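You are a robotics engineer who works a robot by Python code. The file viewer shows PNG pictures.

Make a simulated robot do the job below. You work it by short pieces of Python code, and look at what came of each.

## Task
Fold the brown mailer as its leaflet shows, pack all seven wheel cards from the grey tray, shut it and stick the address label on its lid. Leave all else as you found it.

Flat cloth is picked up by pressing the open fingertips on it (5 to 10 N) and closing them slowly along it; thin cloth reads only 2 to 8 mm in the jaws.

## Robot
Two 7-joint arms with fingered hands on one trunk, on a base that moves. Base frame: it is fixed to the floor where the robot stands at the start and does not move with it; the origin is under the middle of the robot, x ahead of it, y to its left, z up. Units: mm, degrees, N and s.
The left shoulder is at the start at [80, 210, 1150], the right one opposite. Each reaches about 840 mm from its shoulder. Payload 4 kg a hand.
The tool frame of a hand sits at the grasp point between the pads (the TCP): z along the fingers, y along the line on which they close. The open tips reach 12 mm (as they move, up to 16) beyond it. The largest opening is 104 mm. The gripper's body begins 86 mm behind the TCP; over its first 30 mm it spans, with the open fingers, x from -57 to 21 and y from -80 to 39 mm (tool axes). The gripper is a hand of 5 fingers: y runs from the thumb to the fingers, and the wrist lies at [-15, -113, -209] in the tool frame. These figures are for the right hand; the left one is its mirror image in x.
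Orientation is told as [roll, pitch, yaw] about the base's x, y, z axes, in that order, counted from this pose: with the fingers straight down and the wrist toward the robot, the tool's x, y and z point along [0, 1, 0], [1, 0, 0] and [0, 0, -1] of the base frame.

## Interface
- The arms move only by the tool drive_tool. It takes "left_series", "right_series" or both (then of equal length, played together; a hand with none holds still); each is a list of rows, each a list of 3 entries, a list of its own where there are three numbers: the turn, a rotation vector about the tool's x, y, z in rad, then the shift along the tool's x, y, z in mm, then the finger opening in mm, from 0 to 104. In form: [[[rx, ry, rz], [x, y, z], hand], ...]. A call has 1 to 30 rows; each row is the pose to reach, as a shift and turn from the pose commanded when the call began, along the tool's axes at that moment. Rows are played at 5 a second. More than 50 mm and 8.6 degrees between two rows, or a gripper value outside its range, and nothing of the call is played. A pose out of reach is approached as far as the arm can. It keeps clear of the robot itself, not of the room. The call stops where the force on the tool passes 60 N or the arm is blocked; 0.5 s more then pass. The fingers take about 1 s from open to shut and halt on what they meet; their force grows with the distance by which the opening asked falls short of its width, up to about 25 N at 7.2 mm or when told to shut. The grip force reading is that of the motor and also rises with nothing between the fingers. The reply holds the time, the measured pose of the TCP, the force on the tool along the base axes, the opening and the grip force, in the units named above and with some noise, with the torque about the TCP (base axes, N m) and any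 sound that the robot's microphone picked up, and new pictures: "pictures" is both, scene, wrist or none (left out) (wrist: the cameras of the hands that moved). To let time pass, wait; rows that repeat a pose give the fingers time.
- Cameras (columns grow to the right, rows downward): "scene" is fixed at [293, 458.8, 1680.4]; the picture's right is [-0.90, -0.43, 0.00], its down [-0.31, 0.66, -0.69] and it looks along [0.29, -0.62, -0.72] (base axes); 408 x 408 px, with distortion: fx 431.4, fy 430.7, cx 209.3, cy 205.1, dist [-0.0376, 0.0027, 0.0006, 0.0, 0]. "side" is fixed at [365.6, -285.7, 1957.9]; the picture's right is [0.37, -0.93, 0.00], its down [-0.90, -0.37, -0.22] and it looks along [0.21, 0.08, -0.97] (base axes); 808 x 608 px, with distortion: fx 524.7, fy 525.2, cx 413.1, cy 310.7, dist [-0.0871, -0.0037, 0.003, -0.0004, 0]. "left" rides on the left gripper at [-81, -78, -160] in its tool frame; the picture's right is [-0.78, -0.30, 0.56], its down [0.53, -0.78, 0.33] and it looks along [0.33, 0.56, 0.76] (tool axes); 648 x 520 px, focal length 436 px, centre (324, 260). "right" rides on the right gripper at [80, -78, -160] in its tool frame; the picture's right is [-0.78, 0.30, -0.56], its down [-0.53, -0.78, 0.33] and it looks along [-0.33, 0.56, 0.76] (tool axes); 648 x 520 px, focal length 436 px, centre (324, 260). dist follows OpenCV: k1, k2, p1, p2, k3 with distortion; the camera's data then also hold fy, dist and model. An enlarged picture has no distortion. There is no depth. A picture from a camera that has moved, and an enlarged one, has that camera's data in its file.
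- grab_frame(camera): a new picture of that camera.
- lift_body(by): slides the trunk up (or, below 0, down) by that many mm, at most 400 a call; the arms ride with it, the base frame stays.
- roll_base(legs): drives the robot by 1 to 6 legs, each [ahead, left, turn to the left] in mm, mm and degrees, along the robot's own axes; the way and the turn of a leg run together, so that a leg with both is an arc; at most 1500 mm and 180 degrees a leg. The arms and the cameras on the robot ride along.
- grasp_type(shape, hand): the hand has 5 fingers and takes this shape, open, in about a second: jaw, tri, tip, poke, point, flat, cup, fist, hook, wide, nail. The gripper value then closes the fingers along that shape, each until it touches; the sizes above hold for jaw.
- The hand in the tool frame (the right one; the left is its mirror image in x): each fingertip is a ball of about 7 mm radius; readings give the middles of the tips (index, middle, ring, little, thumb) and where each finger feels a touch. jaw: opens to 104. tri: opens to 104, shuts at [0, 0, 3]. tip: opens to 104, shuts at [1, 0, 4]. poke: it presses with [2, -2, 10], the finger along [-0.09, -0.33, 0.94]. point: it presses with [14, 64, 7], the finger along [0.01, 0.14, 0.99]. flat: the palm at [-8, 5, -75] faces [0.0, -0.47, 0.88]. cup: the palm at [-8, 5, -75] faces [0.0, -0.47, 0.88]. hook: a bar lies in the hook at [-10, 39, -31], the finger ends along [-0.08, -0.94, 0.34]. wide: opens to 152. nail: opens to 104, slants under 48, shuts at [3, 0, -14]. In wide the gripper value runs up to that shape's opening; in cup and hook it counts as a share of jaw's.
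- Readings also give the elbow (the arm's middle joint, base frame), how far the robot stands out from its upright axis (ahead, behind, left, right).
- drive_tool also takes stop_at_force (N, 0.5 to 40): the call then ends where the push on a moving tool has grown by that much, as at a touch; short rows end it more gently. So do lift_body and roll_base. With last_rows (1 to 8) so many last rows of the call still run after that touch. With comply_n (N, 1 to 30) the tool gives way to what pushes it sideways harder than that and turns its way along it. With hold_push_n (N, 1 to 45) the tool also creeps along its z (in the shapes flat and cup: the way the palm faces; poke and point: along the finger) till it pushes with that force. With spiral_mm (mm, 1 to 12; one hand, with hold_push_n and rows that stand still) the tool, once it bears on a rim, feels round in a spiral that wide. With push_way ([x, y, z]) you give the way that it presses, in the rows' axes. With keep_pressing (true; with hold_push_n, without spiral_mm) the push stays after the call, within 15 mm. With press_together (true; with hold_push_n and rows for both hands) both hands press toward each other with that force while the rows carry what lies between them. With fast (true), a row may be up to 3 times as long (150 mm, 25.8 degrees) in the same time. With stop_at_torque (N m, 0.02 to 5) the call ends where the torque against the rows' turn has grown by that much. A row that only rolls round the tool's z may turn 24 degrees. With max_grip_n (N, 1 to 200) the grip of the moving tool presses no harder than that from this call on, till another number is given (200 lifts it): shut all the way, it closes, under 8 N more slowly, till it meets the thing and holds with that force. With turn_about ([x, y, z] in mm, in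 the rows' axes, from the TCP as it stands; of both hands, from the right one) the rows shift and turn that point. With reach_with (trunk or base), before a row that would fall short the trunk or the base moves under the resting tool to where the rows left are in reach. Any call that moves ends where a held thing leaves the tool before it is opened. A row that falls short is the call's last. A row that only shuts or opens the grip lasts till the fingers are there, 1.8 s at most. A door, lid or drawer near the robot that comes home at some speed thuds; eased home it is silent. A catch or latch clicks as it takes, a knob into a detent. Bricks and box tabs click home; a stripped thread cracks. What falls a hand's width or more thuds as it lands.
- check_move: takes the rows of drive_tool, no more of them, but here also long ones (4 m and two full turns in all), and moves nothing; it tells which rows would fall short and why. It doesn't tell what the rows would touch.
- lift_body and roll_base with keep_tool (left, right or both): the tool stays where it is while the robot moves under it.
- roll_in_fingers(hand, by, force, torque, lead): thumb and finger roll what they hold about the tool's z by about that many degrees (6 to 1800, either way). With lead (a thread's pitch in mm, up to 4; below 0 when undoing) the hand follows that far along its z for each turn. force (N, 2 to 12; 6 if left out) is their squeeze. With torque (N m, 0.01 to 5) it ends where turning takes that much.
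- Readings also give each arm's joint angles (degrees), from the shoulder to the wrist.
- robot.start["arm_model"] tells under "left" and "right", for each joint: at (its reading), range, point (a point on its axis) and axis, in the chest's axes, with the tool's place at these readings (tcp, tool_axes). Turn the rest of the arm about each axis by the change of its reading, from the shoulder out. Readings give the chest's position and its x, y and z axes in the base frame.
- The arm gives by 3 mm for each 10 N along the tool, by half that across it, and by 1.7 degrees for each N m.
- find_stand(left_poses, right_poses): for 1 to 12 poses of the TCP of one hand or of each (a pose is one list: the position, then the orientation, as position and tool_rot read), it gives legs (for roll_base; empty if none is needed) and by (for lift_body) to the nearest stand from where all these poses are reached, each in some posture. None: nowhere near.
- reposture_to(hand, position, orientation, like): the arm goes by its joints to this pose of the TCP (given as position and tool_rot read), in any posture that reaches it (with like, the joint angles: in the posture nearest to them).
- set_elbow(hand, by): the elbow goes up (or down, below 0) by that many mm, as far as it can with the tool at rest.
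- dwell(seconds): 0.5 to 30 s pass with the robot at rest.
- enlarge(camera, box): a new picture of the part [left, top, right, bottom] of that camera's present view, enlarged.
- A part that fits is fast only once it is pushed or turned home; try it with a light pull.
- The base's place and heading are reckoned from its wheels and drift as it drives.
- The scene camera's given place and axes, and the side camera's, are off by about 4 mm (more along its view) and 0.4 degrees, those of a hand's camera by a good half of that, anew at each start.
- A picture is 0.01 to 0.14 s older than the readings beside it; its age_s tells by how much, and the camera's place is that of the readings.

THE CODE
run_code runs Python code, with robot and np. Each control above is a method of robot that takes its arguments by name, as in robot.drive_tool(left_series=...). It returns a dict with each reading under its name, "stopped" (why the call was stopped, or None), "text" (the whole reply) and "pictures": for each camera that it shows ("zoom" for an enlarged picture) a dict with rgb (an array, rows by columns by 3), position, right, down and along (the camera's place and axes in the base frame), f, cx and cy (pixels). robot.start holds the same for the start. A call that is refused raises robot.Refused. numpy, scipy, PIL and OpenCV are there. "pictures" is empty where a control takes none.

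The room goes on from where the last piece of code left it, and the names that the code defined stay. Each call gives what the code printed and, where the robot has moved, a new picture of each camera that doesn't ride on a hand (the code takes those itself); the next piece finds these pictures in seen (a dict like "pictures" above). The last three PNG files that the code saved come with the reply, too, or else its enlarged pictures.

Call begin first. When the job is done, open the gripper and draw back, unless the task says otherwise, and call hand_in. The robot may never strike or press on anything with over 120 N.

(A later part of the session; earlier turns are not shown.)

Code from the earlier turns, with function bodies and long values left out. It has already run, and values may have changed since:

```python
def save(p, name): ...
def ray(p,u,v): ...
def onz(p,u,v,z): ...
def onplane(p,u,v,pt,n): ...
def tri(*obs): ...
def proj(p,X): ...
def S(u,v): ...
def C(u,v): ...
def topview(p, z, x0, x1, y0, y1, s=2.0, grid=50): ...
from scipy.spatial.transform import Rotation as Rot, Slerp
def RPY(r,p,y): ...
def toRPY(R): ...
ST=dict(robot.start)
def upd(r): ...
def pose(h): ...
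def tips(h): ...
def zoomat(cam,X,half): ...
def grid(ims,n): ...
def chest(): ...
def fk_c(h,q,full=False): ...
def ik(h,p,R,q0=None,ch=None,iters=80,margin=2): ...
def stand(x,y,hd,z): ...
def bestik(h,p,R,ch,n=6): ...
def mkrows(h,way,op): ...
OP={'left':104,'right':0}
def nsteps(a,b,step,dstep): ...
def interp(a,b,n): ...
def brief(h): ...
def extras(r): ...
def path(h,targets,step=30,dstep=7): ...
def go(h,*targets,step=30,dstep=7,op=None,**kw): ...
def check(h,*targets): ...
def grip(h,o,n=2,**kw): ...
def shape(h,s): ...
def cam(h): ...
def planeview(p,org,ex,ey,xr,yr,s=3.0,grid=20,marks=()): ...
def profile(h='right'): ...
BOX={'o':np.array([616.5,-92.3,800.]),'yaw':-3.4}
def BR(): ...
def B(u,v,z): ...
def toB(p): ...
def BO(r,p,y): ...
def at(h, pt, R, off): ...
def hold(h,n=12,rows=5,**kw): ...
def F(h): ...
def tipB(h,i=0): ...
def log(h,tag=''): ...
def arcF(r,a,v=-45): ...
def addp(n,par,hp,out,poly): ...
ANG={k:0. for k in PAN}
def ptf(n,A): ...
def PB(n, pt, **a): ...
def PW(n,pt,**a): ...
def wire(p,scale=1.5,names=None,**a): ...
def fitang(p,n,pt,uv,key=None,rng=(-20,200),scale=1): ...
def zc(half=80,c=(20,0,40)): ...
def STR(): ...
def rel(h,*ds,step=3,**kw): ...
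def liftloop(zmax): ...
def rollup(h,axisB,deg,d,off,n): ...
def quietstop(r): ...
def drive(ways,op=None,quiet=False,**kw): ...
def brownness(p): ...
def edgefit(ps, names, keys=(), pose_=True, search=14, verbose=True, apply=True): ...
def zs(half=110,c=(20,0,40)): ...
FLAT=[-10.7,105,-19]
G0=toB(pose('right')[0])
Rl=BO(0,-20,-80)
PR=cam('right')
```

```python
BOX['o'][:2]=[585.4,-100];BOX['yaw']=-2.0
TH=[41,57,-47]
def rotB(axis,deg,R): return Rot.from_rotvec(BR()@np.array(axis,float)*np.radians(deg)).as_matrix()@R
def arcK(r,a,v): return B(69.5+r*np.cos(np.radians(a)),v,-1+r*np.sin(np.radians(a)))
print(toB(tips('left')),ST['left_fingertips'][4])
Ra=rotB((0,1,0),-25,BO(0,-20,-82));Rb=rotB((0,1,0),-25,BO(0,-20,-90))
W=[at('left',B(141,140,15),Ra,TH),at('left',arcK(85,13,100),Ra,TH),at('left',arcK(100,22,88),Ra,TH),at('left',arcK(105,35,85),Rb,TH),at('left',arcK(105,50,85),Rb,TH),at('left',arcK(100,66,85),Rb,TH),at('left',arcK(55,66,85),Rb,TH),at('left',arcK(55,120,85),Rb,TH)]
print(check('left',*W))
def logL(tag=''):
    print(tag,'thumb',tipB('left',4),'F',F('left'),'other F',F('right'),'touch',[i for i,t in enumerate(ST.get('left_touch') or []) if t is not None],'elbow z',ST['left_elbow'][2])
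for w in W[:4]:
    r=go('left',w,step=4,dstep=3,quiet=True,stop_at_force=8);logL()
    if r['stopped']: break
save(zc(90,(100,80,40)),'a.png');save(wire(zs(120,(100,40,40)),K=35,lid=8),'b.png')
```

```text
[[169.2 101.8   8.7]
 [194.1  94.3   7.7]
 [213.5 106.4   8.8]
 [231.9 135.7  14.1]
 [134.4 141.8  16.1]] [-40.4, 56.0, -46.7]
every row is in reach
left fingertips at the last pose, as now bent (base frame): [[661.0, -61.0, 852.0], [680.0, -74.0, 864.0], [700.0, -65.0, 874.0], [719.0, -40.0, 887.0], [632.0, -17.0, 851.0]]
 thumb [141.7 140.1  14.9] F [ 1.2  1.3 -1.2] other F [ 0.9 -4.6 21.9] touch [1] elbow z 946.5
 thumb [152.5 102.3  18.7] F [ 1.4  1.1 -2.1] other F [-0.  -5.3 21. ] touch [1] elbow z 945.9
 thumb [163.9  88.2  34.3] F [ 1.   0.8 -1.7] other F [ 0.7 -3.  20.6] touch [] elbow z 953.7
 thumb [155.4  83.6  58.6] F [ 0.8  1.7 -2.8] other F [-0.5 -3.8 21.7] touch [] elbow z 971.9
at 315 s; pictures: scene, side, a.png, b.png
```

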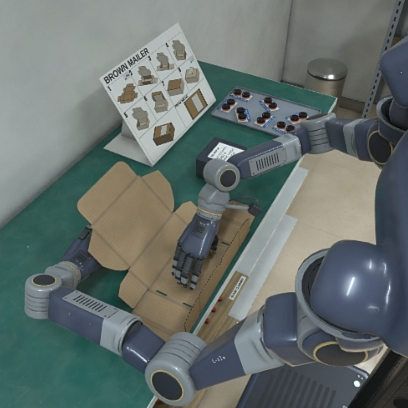

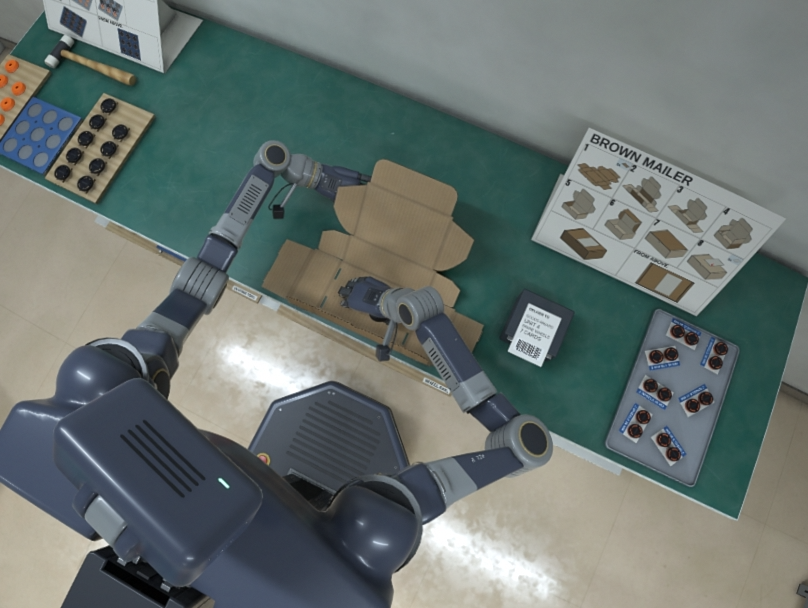

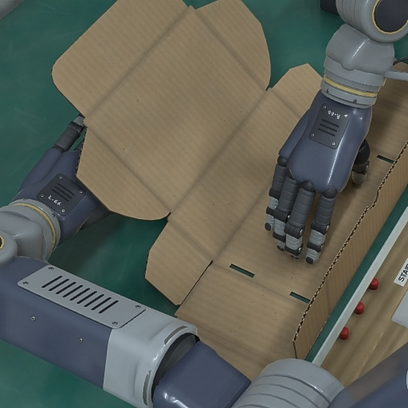

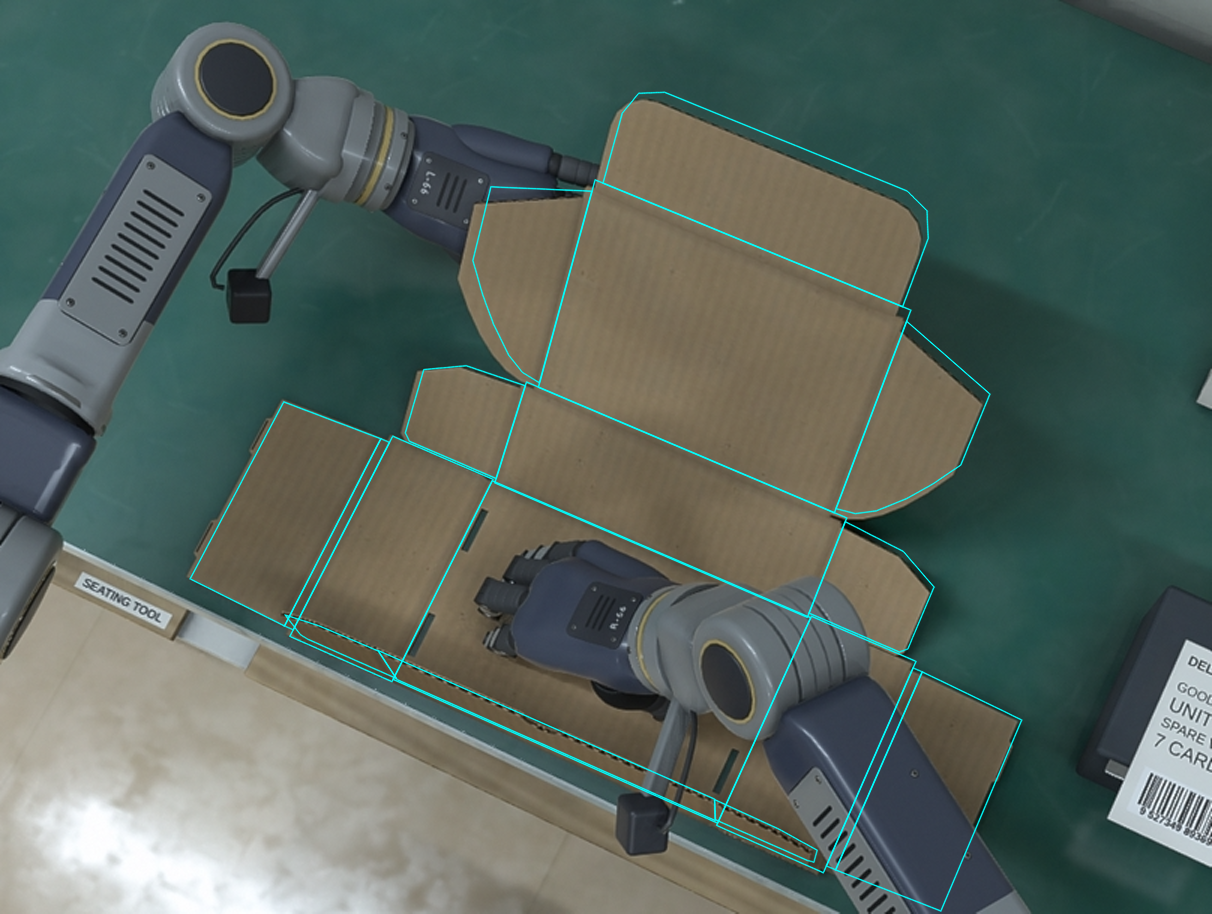

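```python
Rb=rotB((0,1,0),-22,BO(0,-20,-97))
W=[at('left',arcK(100,50,85),Rb,TH),at('left',arcK(92,62,85),Rb,TH),at('left',arcK(72,62,85),Rb,TH),at('left',arcK(55,62,85),Rb,TH),at('left',arcK(55,76,85),Rb,TH)]
print(check('left',*W))
for w in W:
    r=go('left',w,step=4,dstep=3,quiet=True,stop_at_force=8);logL()
    if r['stopped']: break
save(zc(100,(60,60,80)),'a.png');save(wire(zs(120,(60,40,40)),K=86,lid=0),'b.png');save(wire(cam('left'),K=86),'c.png')
```

```text
every row is in reach
left fingertips at the last pose, as now bent (base frame): [[697.0, -64.0, 854.0], [716.0, -79.0, 864.0], [736.0, -73.0, 875.0], [759.0, -51.0, 888.0], [672.0, -16.0, 856.0]]
 thumb [137.5  85.5  77.1] F [ 2.7 -0.6 -2.9] other F [ 0.4 -4.5 21.9] touch [4] elbow z 976.9
 thumb [113.3  83.3  83. ] F [2.2 0.3 0.2] other F [ 0.2 -3.  20.5] touch [4] elbow z 964.9
 thumb [106.3  86.   63.5] F [ 3.7 -0.2 -0.4] other F [-0.5 -2.6 21.6] touch [4] elbow z 956.3
 thumb [96.7 83.6 48.7] F [4.8 0.4 0.5] other F [ 0.3 -3.5 21.3] touch [4] elbow z 946.8
 thumb [88.9 84.  54.2] F [ 3.5  0.3 -2.2] other F [ 0.6 -3.7 22.6] touch [4] elbow z 939.2
at 326 s; pictures: scene, side, a.png, b.png, c.png
```

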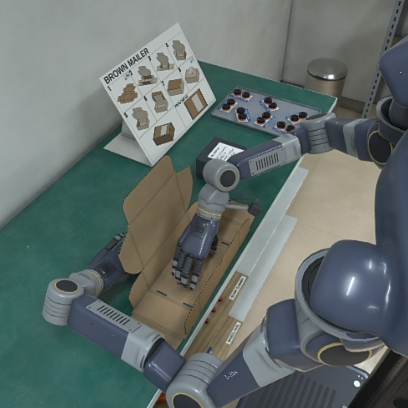

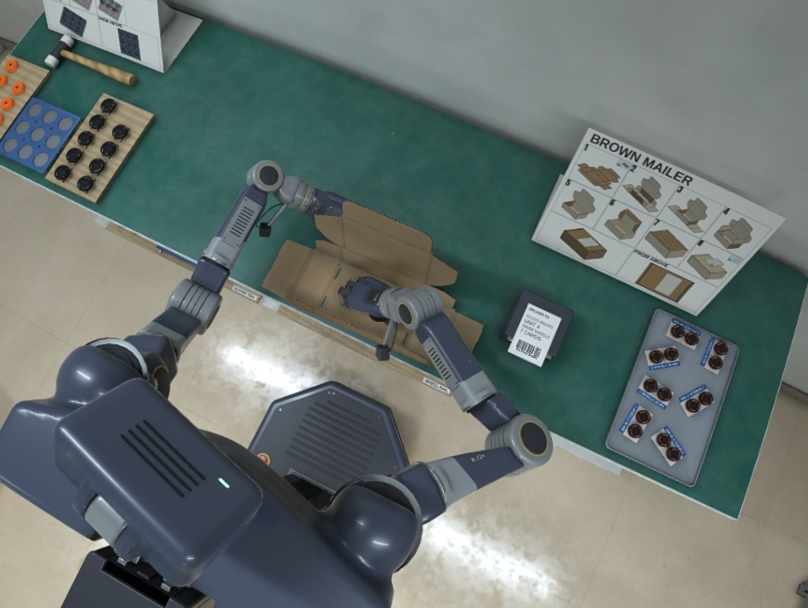

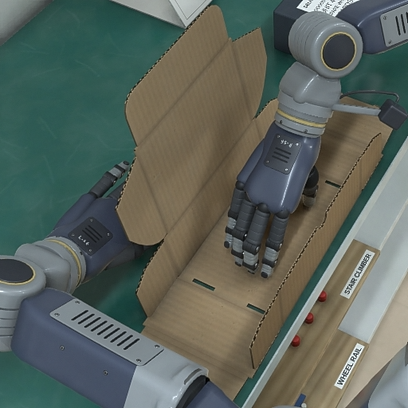

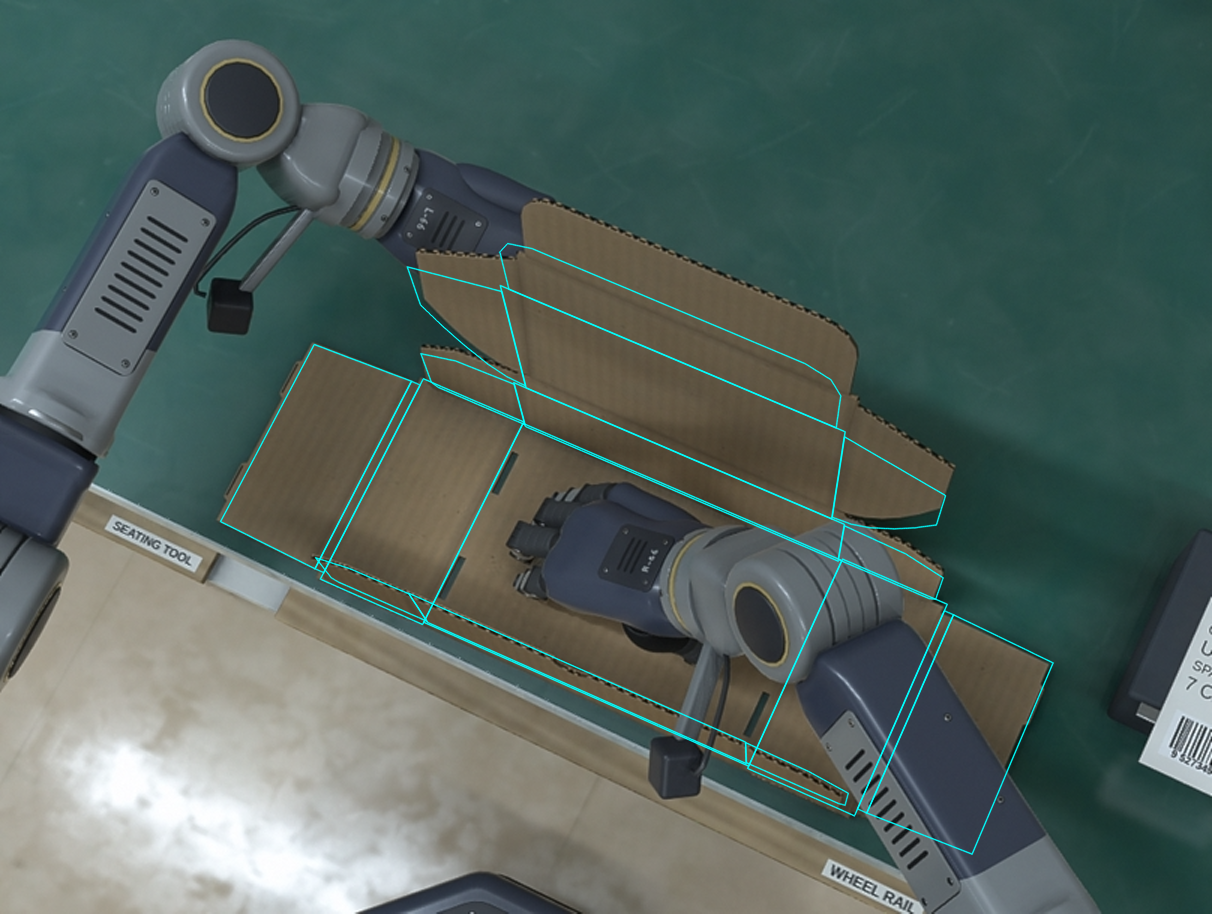

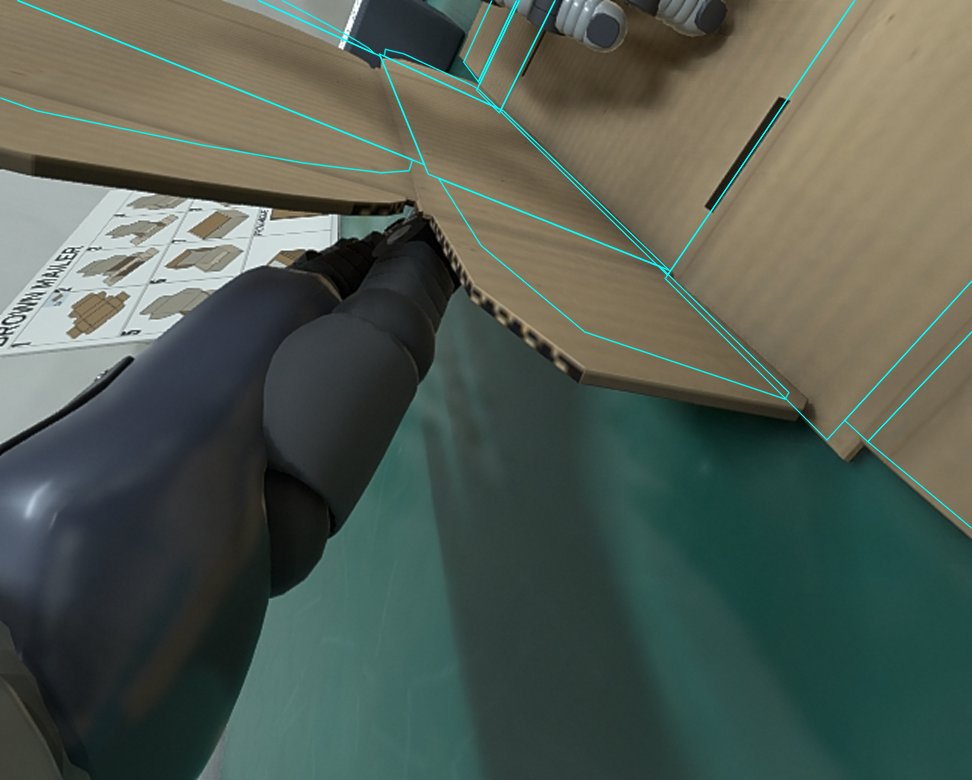

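```python
r=go('left',at('left',arcK(55,86,85),Rb,TH),step=4,quiet=True,stop_at_force=8);logL()
r=go('left',at('left',arcK(55,65,85),Rb,TH),at('left',arcK(55,42,88),Rb,TH),step=5,quiet=True);logL()
rel('right',(0,0,125),step=15,quiet=True)
go('right',(B(-70,0,135),BO(0,0,45)),(B(-84,45,120),BO(0,0,0)),op=70);print(ST['right_elbow'],ST['right_joint angles'])
ANG['K']=58
Z=zs(120,(60,0,40));PR=cam('right');PL=cam('left')
edgefit([PR,PL],['oL','iL'],search=20,apply=False);edgefit([Z],['oL','iL','iR','oR'],search=14)
edgefit([Z],['lid','tuck','wR','wL','eKR'],keys=['K','lid','wL'],pose_=False,search=25)
save(wire(Z),'b.png');save(np.hstack([wire(PL,1.2),wire(PR,1.2)]),'c.png')
```

```text
thumb [79.  82.4 57. ] F [ 2.9 -0.8 -0.8] other F [ 1.2 -2.5 21.9] touch [4] elbow z 936.3
 thumb [110.8  89.9  37.1] F [ 0.2 -0.5  0.4] other F [ 0.8 -3.  21.1] touch [] elbow z 955.7
right: p[502.4 -50.1 922.5] rpy[ 0.2 -0.2 -2.3] F[ 0.1  0.3 -0.1] T[0.0, -0.01, 0.03] w68.9 g0.0  err 2.1
    None ["right joints allow a turn about the tool's z of: [70.0, -260.0]"]
[494.8, -328.0, 1047.7] [1.9, 63.6, -86.5, 118.4, 29.3, -114.7, 97.7]
fit 14 pts rms 0.13 [579.8 -94.1 803. ] -2.55 {}
fit 31 pts rms 1.27 [584.9 -96.7 803. ] -2.23 {}
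fit 62 pts rms 1.97 [584.9 -96.7 803. ] -2.23 {'K': np.float64(55.1), 'lid': np.float64(0.8), 'wL': np.float64(13.8)}
at 338 s; pictures: scene, side, b.png, c.png
```

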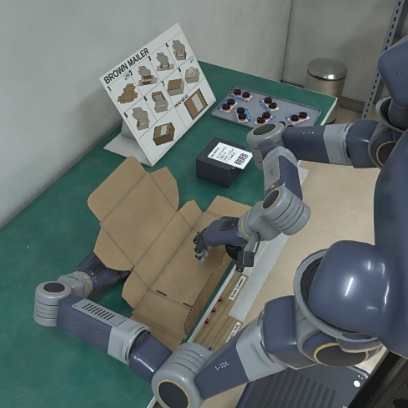

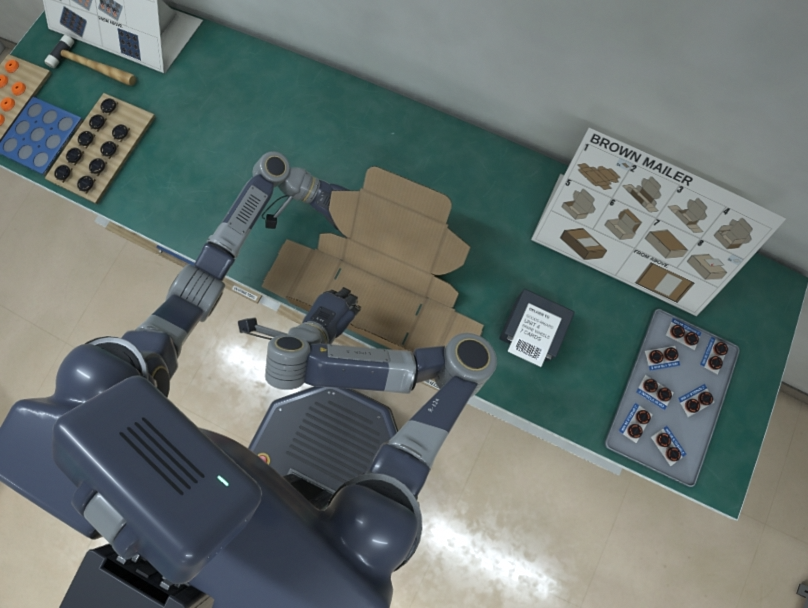

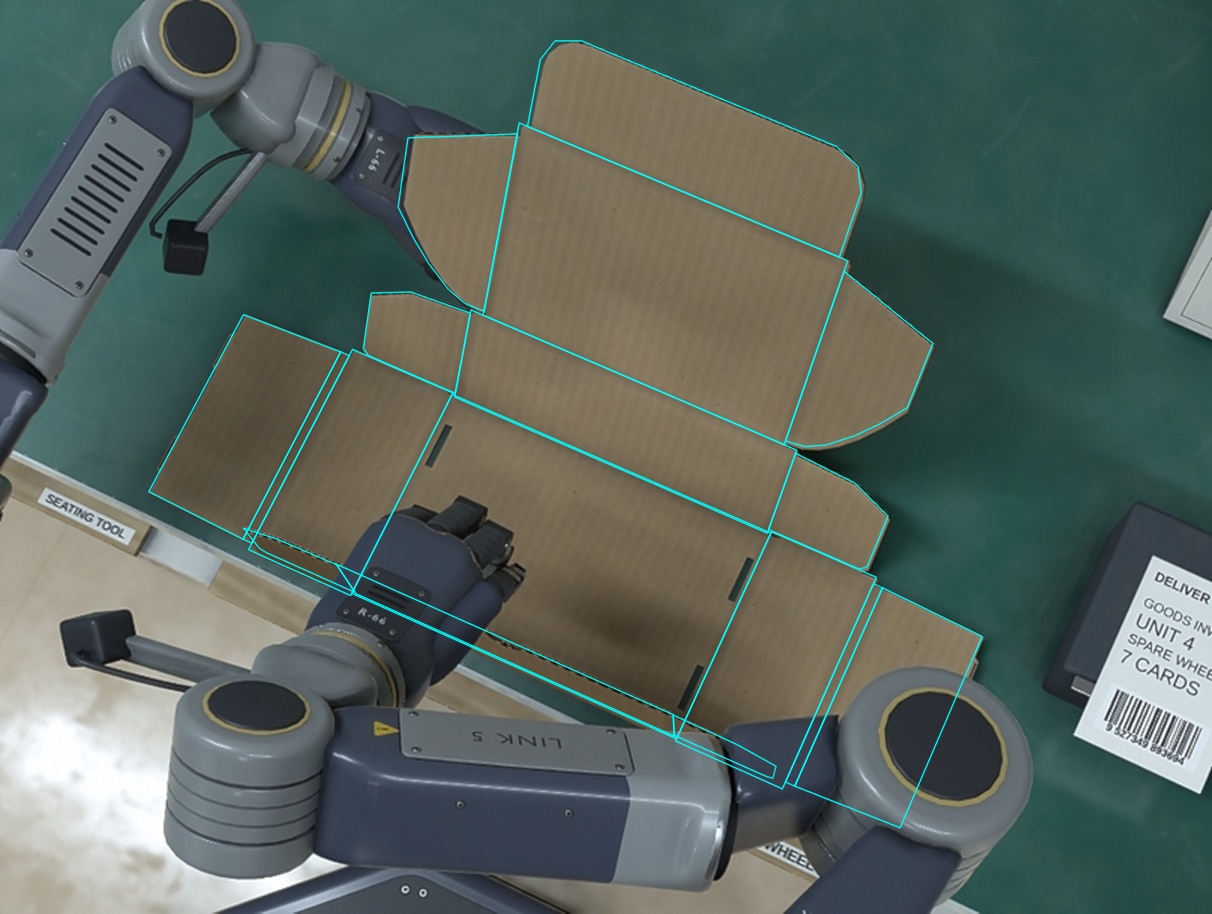

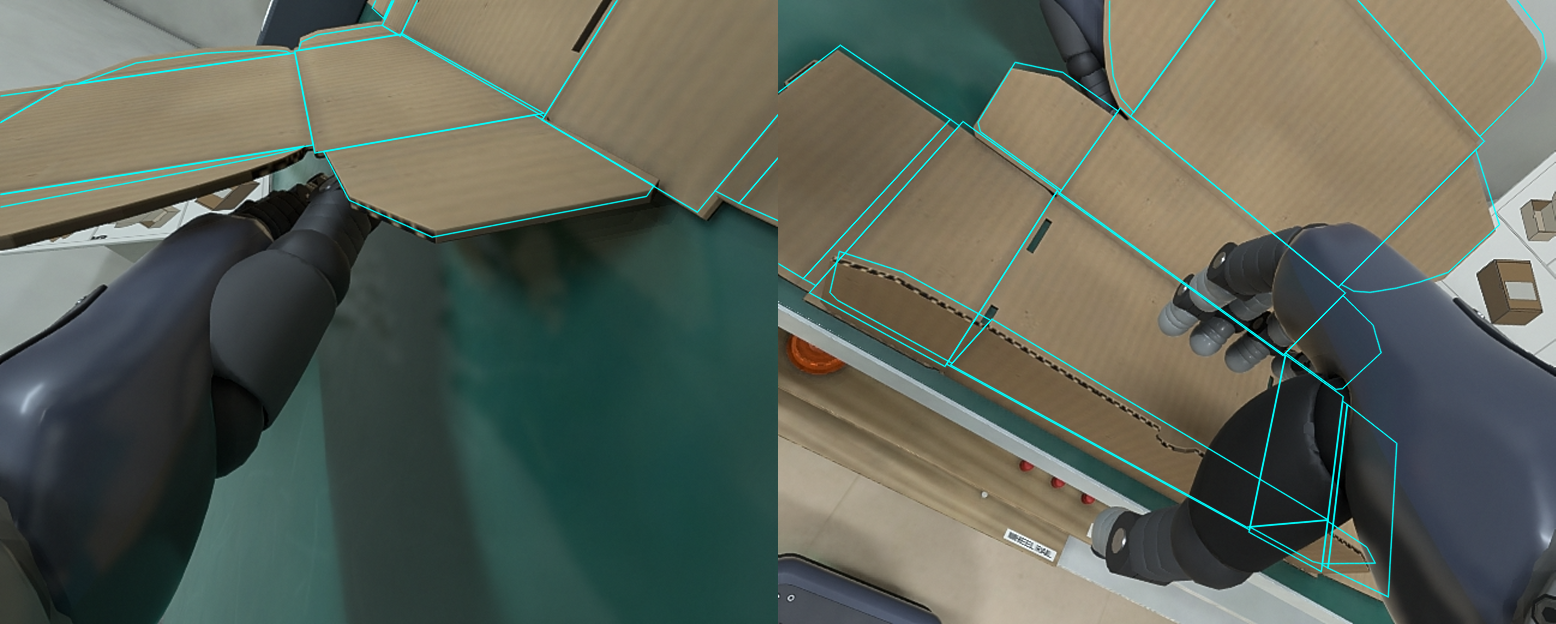

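```python
BOX['o'][:2]=[583.5,-96.5];BOX['yaw']=-2.25
go('right',(B(-84,55,90),BO(0,0,0)),quiet=True)
r=upd(robot.set_elbow(hand='right',by=-110));print(ST['right_elbow'],ST['right_joint angles'],r['stopped'])
go('right',(B(-84,55,16),BO(0,0,0)),step=6,stop_at_force=4);print(ST['right_elbow'],ST['right_joint angles'])
hold('right',16,rows=8);print(toB(tips('right')),toB(ST['right_elbow']))
save(wire(zs(140,(0,0,40))),'b.png');save(wire(cam('right')),'c.png')
```

```text
[447.1, -312.7, 971.9] [-0.1, 47.0, -80.9, 115.1, 10.9, -115.5, 84.6] None
right: p[502.3 -39.5 818. ] rpy[-0.2  0.2 -2.2] F[0.6 0.  0.6] T[0.02, 0.0, 0.03] w68.9 g0.0  err 1.7
    None ["right joints allow a turn about the tool's z of: [20.0, -260.0]"]
[415.5, -335.5, 950.7] [7.2, 40.3, -92.9, 108.5, 3.5, -103.2, 87.0]
right: p[504.4 -38.1 813.5] rpy[ 0.  -1.3 -2.1] F[-1.6 -0.4 17.5] T[-0.16, -0.7, -0.02] w67.6 g0.0 {'right_touch': [[10.3, 45.6, 11.7], [-9.0, 41.1, 12.7], None, None, None]} err 5.2
    None ['left_mean force: [0.18, 0.16, 0.04]', 'right_mean force: [-1.3, -0.32, 13.51]', 'right_still pressing with: 16', 'right_touch: [[10.3, 45.6, 11.7], [-9.0, 41.1, 12.7], -, -, -]', "right joints allow a turn about the tool's z of: [20.0, -90.0]"]
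[[ -39.9   61.5    7.6]
 [ -40.9   44.9    7.3]
 [ -38.6   27.6   12.3]
 [ -38.2   14.    24.1]
 [-123.3   55.8    6. ]] [-159.5 -251.6  146.2]
at 346 s; pictures: scene, side, b.png, c.png
```

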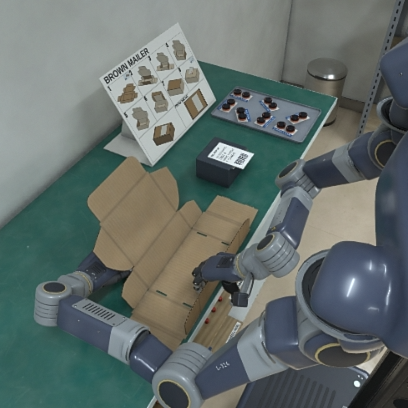

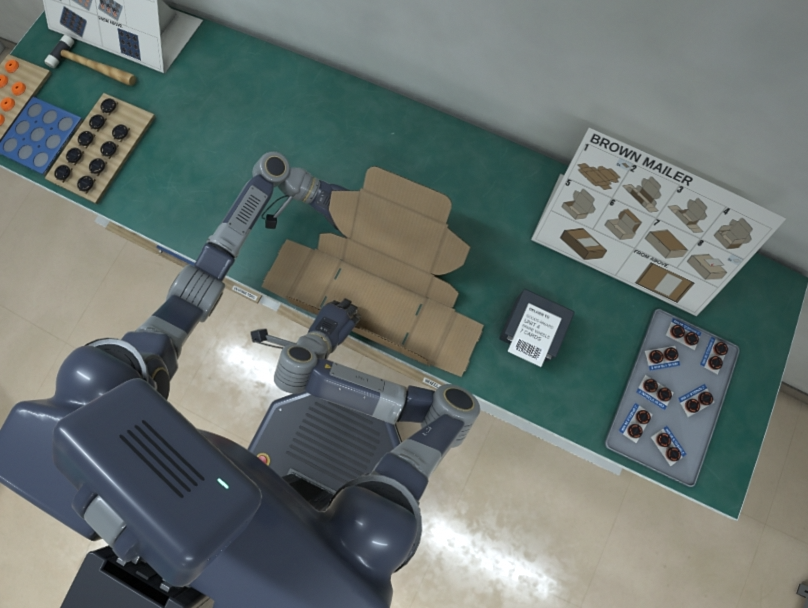

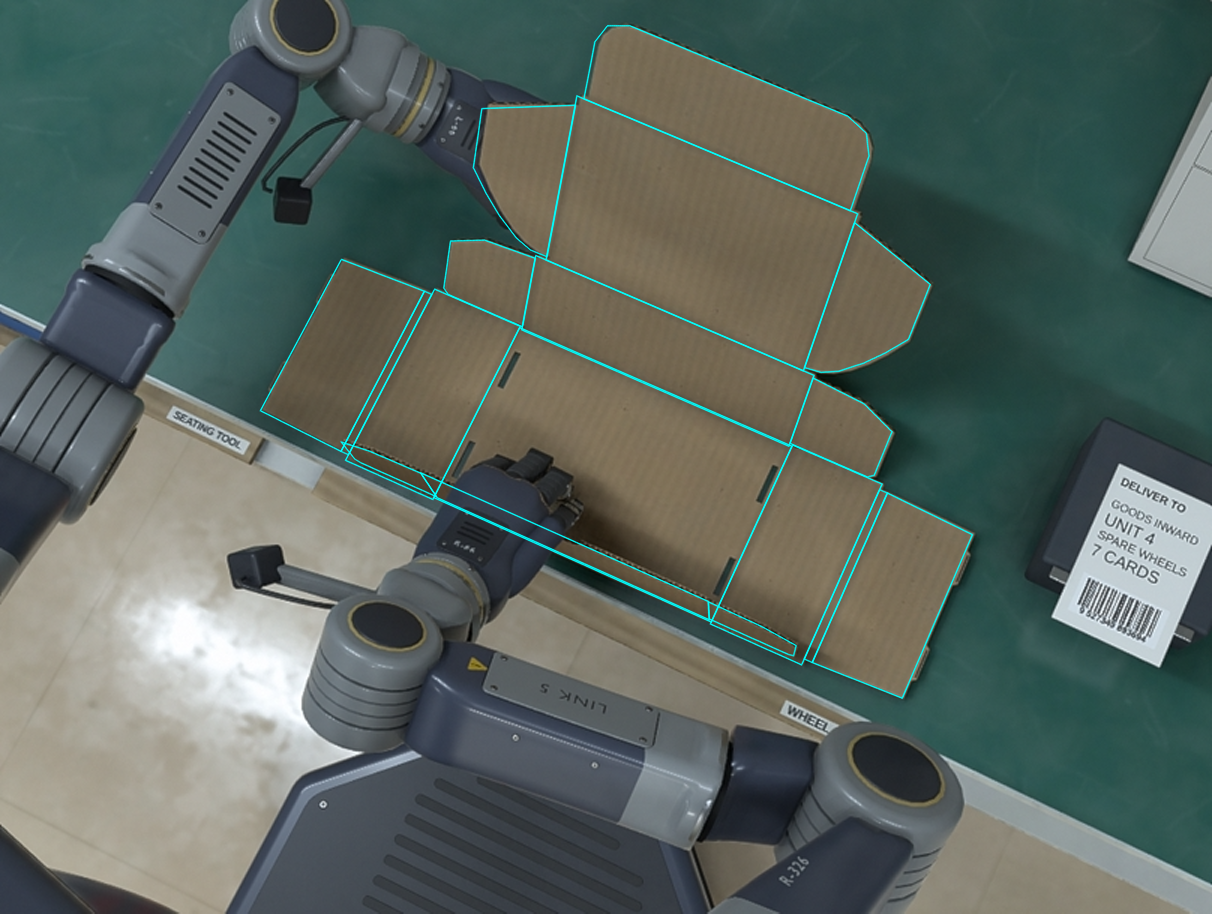

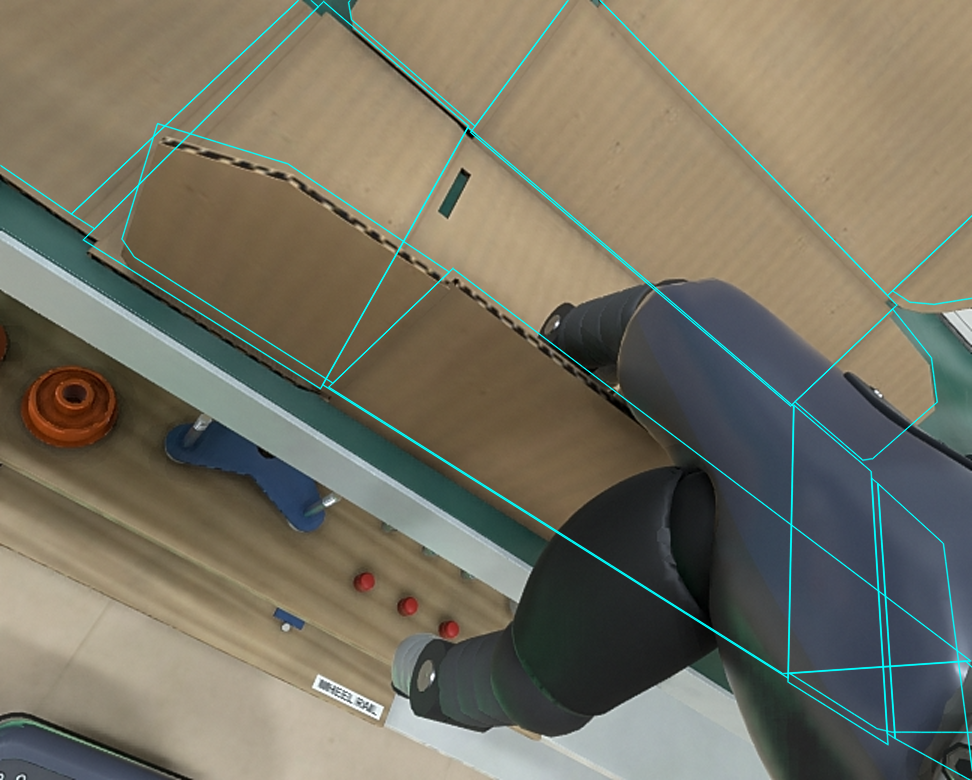

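```python
for a in (52,66,80,92,104,115):
    r=go('left',at('left',arcK(55,a,78),Rb,TH),step=4,quiet=True,stop_at_force=8);logL(a)
    if r['stopped']: break
save(zc(100,(0,40,80)),'a.png');Z=zs(130,(0,0,40));save(wire(Z,K=120,lid=3),'b.png');save(np.hstack([wire(cam('left'),1.2,K=120,lid=3),wire(cam('right'),1.2,K=120,lid=3)]),'c.png')
```

```text
52 thumb [103.3  76.9  46.3] F [ 0.9  0.1 -0.6] other F [-3.4 -1.5 18. ] touch [4] elbow z 949.2
66 thumb [95.8 77.3 48.6] F [ 1.4 -0.5 -0.6] other F [-3.8 -0.9 15.4] touch [4] elbow z 946.5
80 thumb [80.  78.8 54.4] F [ 3.8  0.1 -0.2] other F [-3.3  0.2 15.8] touch [4] elbow z 935.8
92 thumb [73.9 75.5 55.4] F [2.9 0.1 0.7] other F [-3.6  0.1 16.7] touch [4] elbow z 929.3
104 thumb [61.2 79.1 56.8] F [3.2 0.7 1.1] other F [-3.4 -0.3 16.3] touch [4] elbow z 924.1
115 thumb [52.3 74.7 53.2] F [2.9 1.1 1. ] other F [-3.7 -1.3 16.7] touch [4] elbow z 922.2
at 354 s; pictures: scene, side, a.png, b.png, c.png
```

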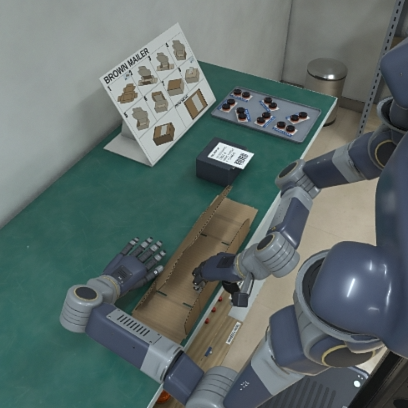

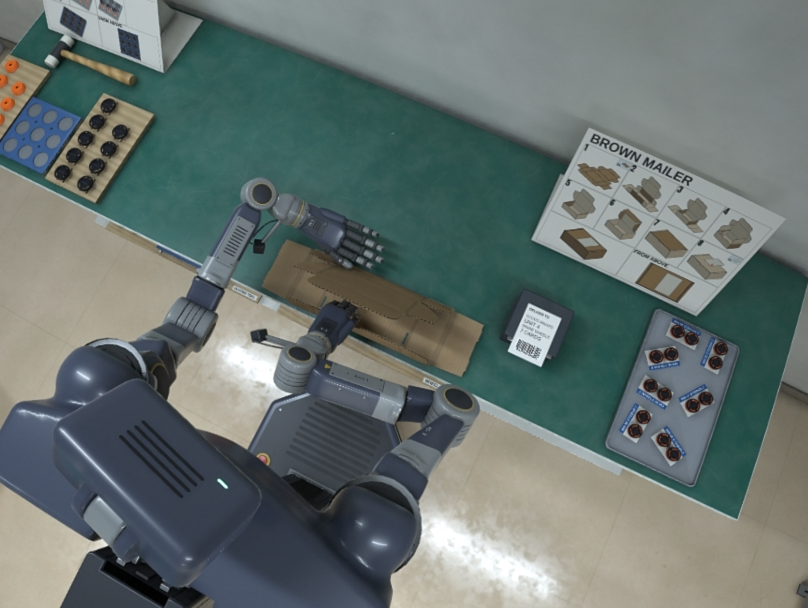

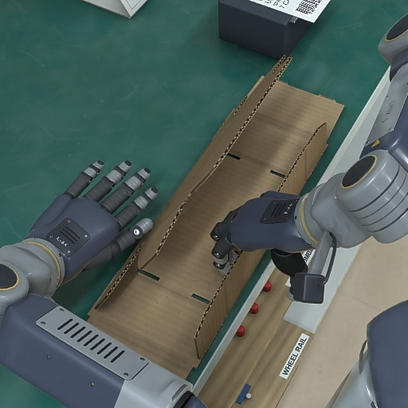

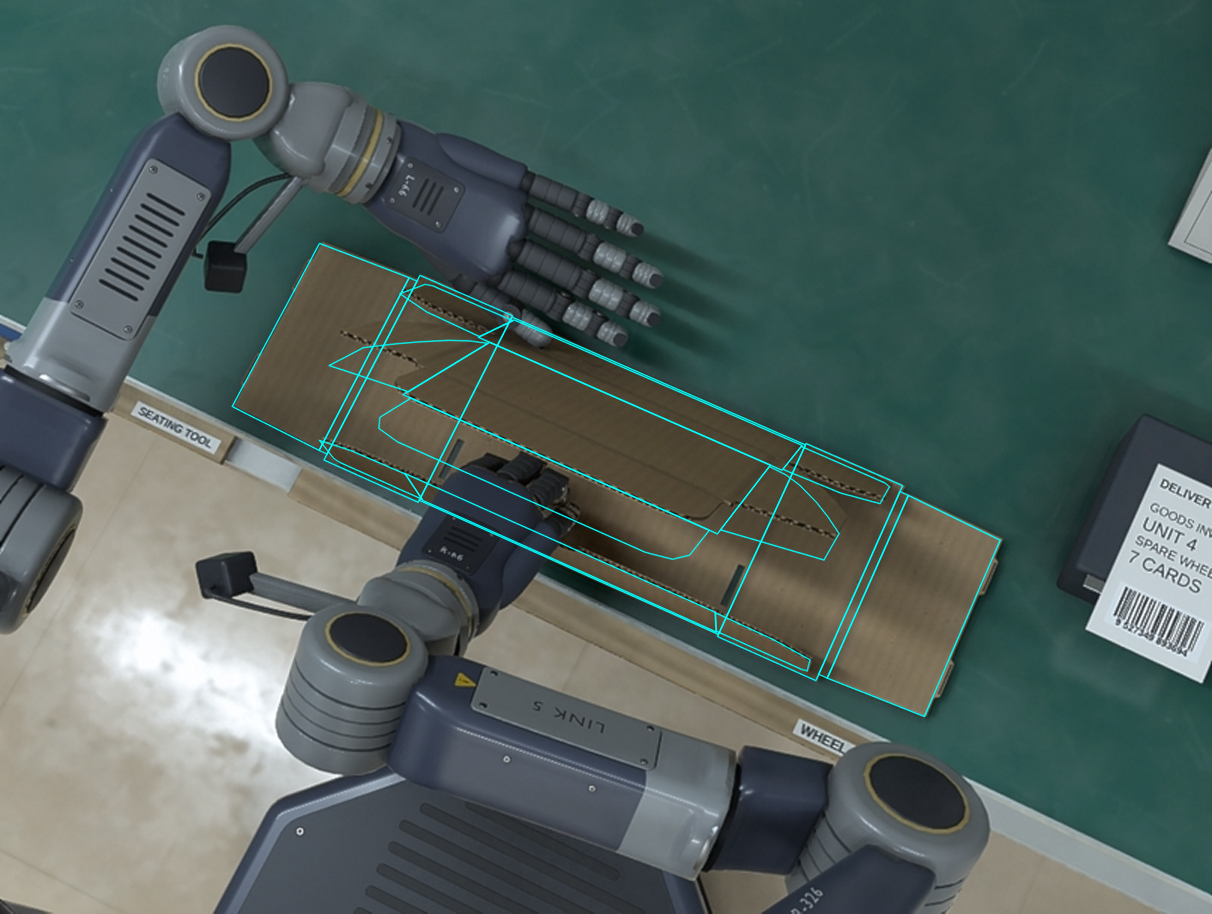

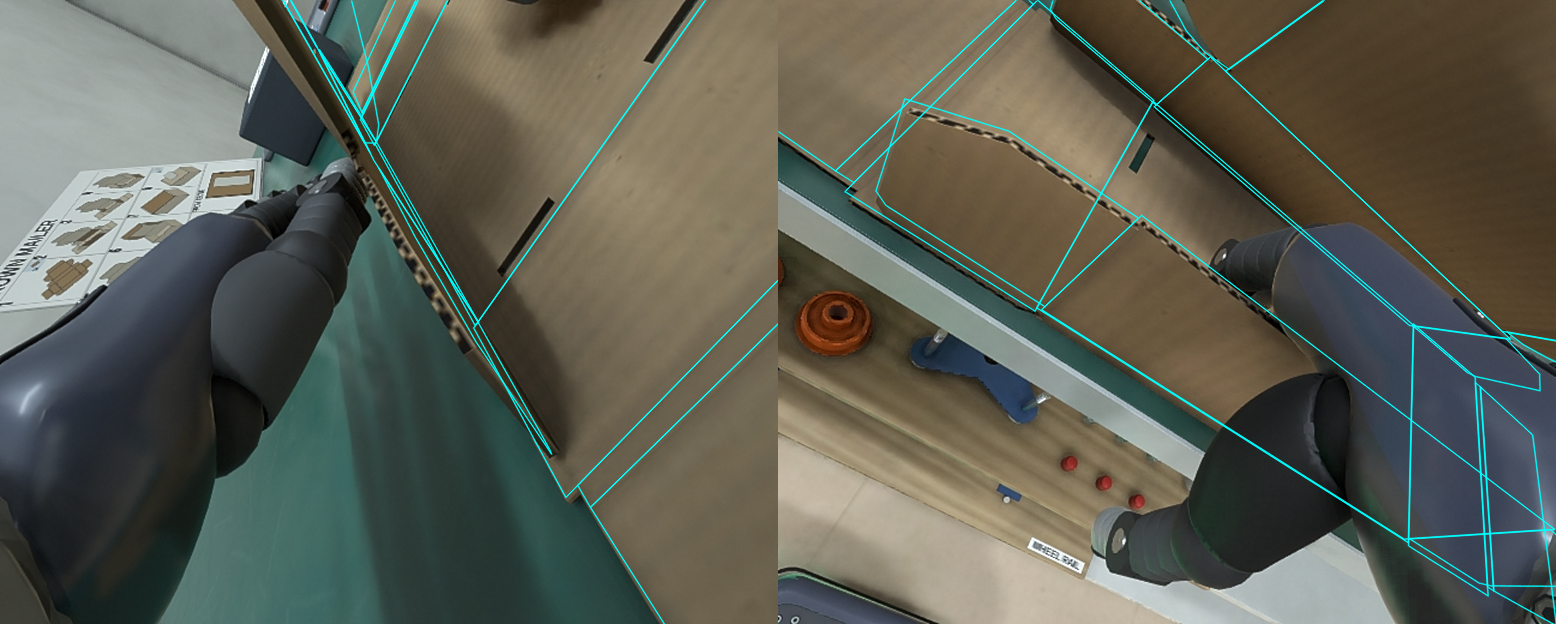

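```python
for a in (123,131):
    r=go('left',at('left',arcK(55,a,78),Rb,TH),step=3,quiet=True,stop_at_force=8);logL(a)
    if r['stopped']: break
A1=wire(cam('left'),1.2,K=131);A2=zc(100,(0,40,80))
r=go('left',*[at('left',arcK(56,a,78),Rb,TH) for a in(115,100,85,70,55)],step=4,quiet=True);logL()
upd(robot.dwell(seconds=2))
Z=zs(130,(0,0,40));PL=cam('left');ANG['K']=88;ANG['lid']=0
edgefit([Z],['lid','tuck','wR','wL','eKR','eKL'],keys=['K','lid','wL'],pose_=False,search=25)
save(A2,'a.png');save(wire(Z),'b.png');save(np.hstack([A1,wire(PL,1.2)]),'c.png')
```

```text
123 thumb [45.8 76.3 48.2] F [2.6 0.5 2.7] other F [-4.   0.4 16.5] touch [4] elbow z 913.0
131 thumb [40.7 76.5 45.7] F [ 3.6 -0.3  2.4] other F [-4.  -0.2 15.7] touch [4] elbow z 914.9
 thumb [102.7  77.6  42.7] F [ 0.1 -0.2  0.4] other F [-3.6 -0.4 16. ] touch [] elbow z 952.6
fit 34 pts rms 1.12 [583.5 -96.5 803. ] -2.25 {'K': np.float64(90.4), 'lid': np.float64(3.0), 'wL': np.float64(13.8)}
at 363 s; pictures: scene, side, a.png, b.png, c.png
```

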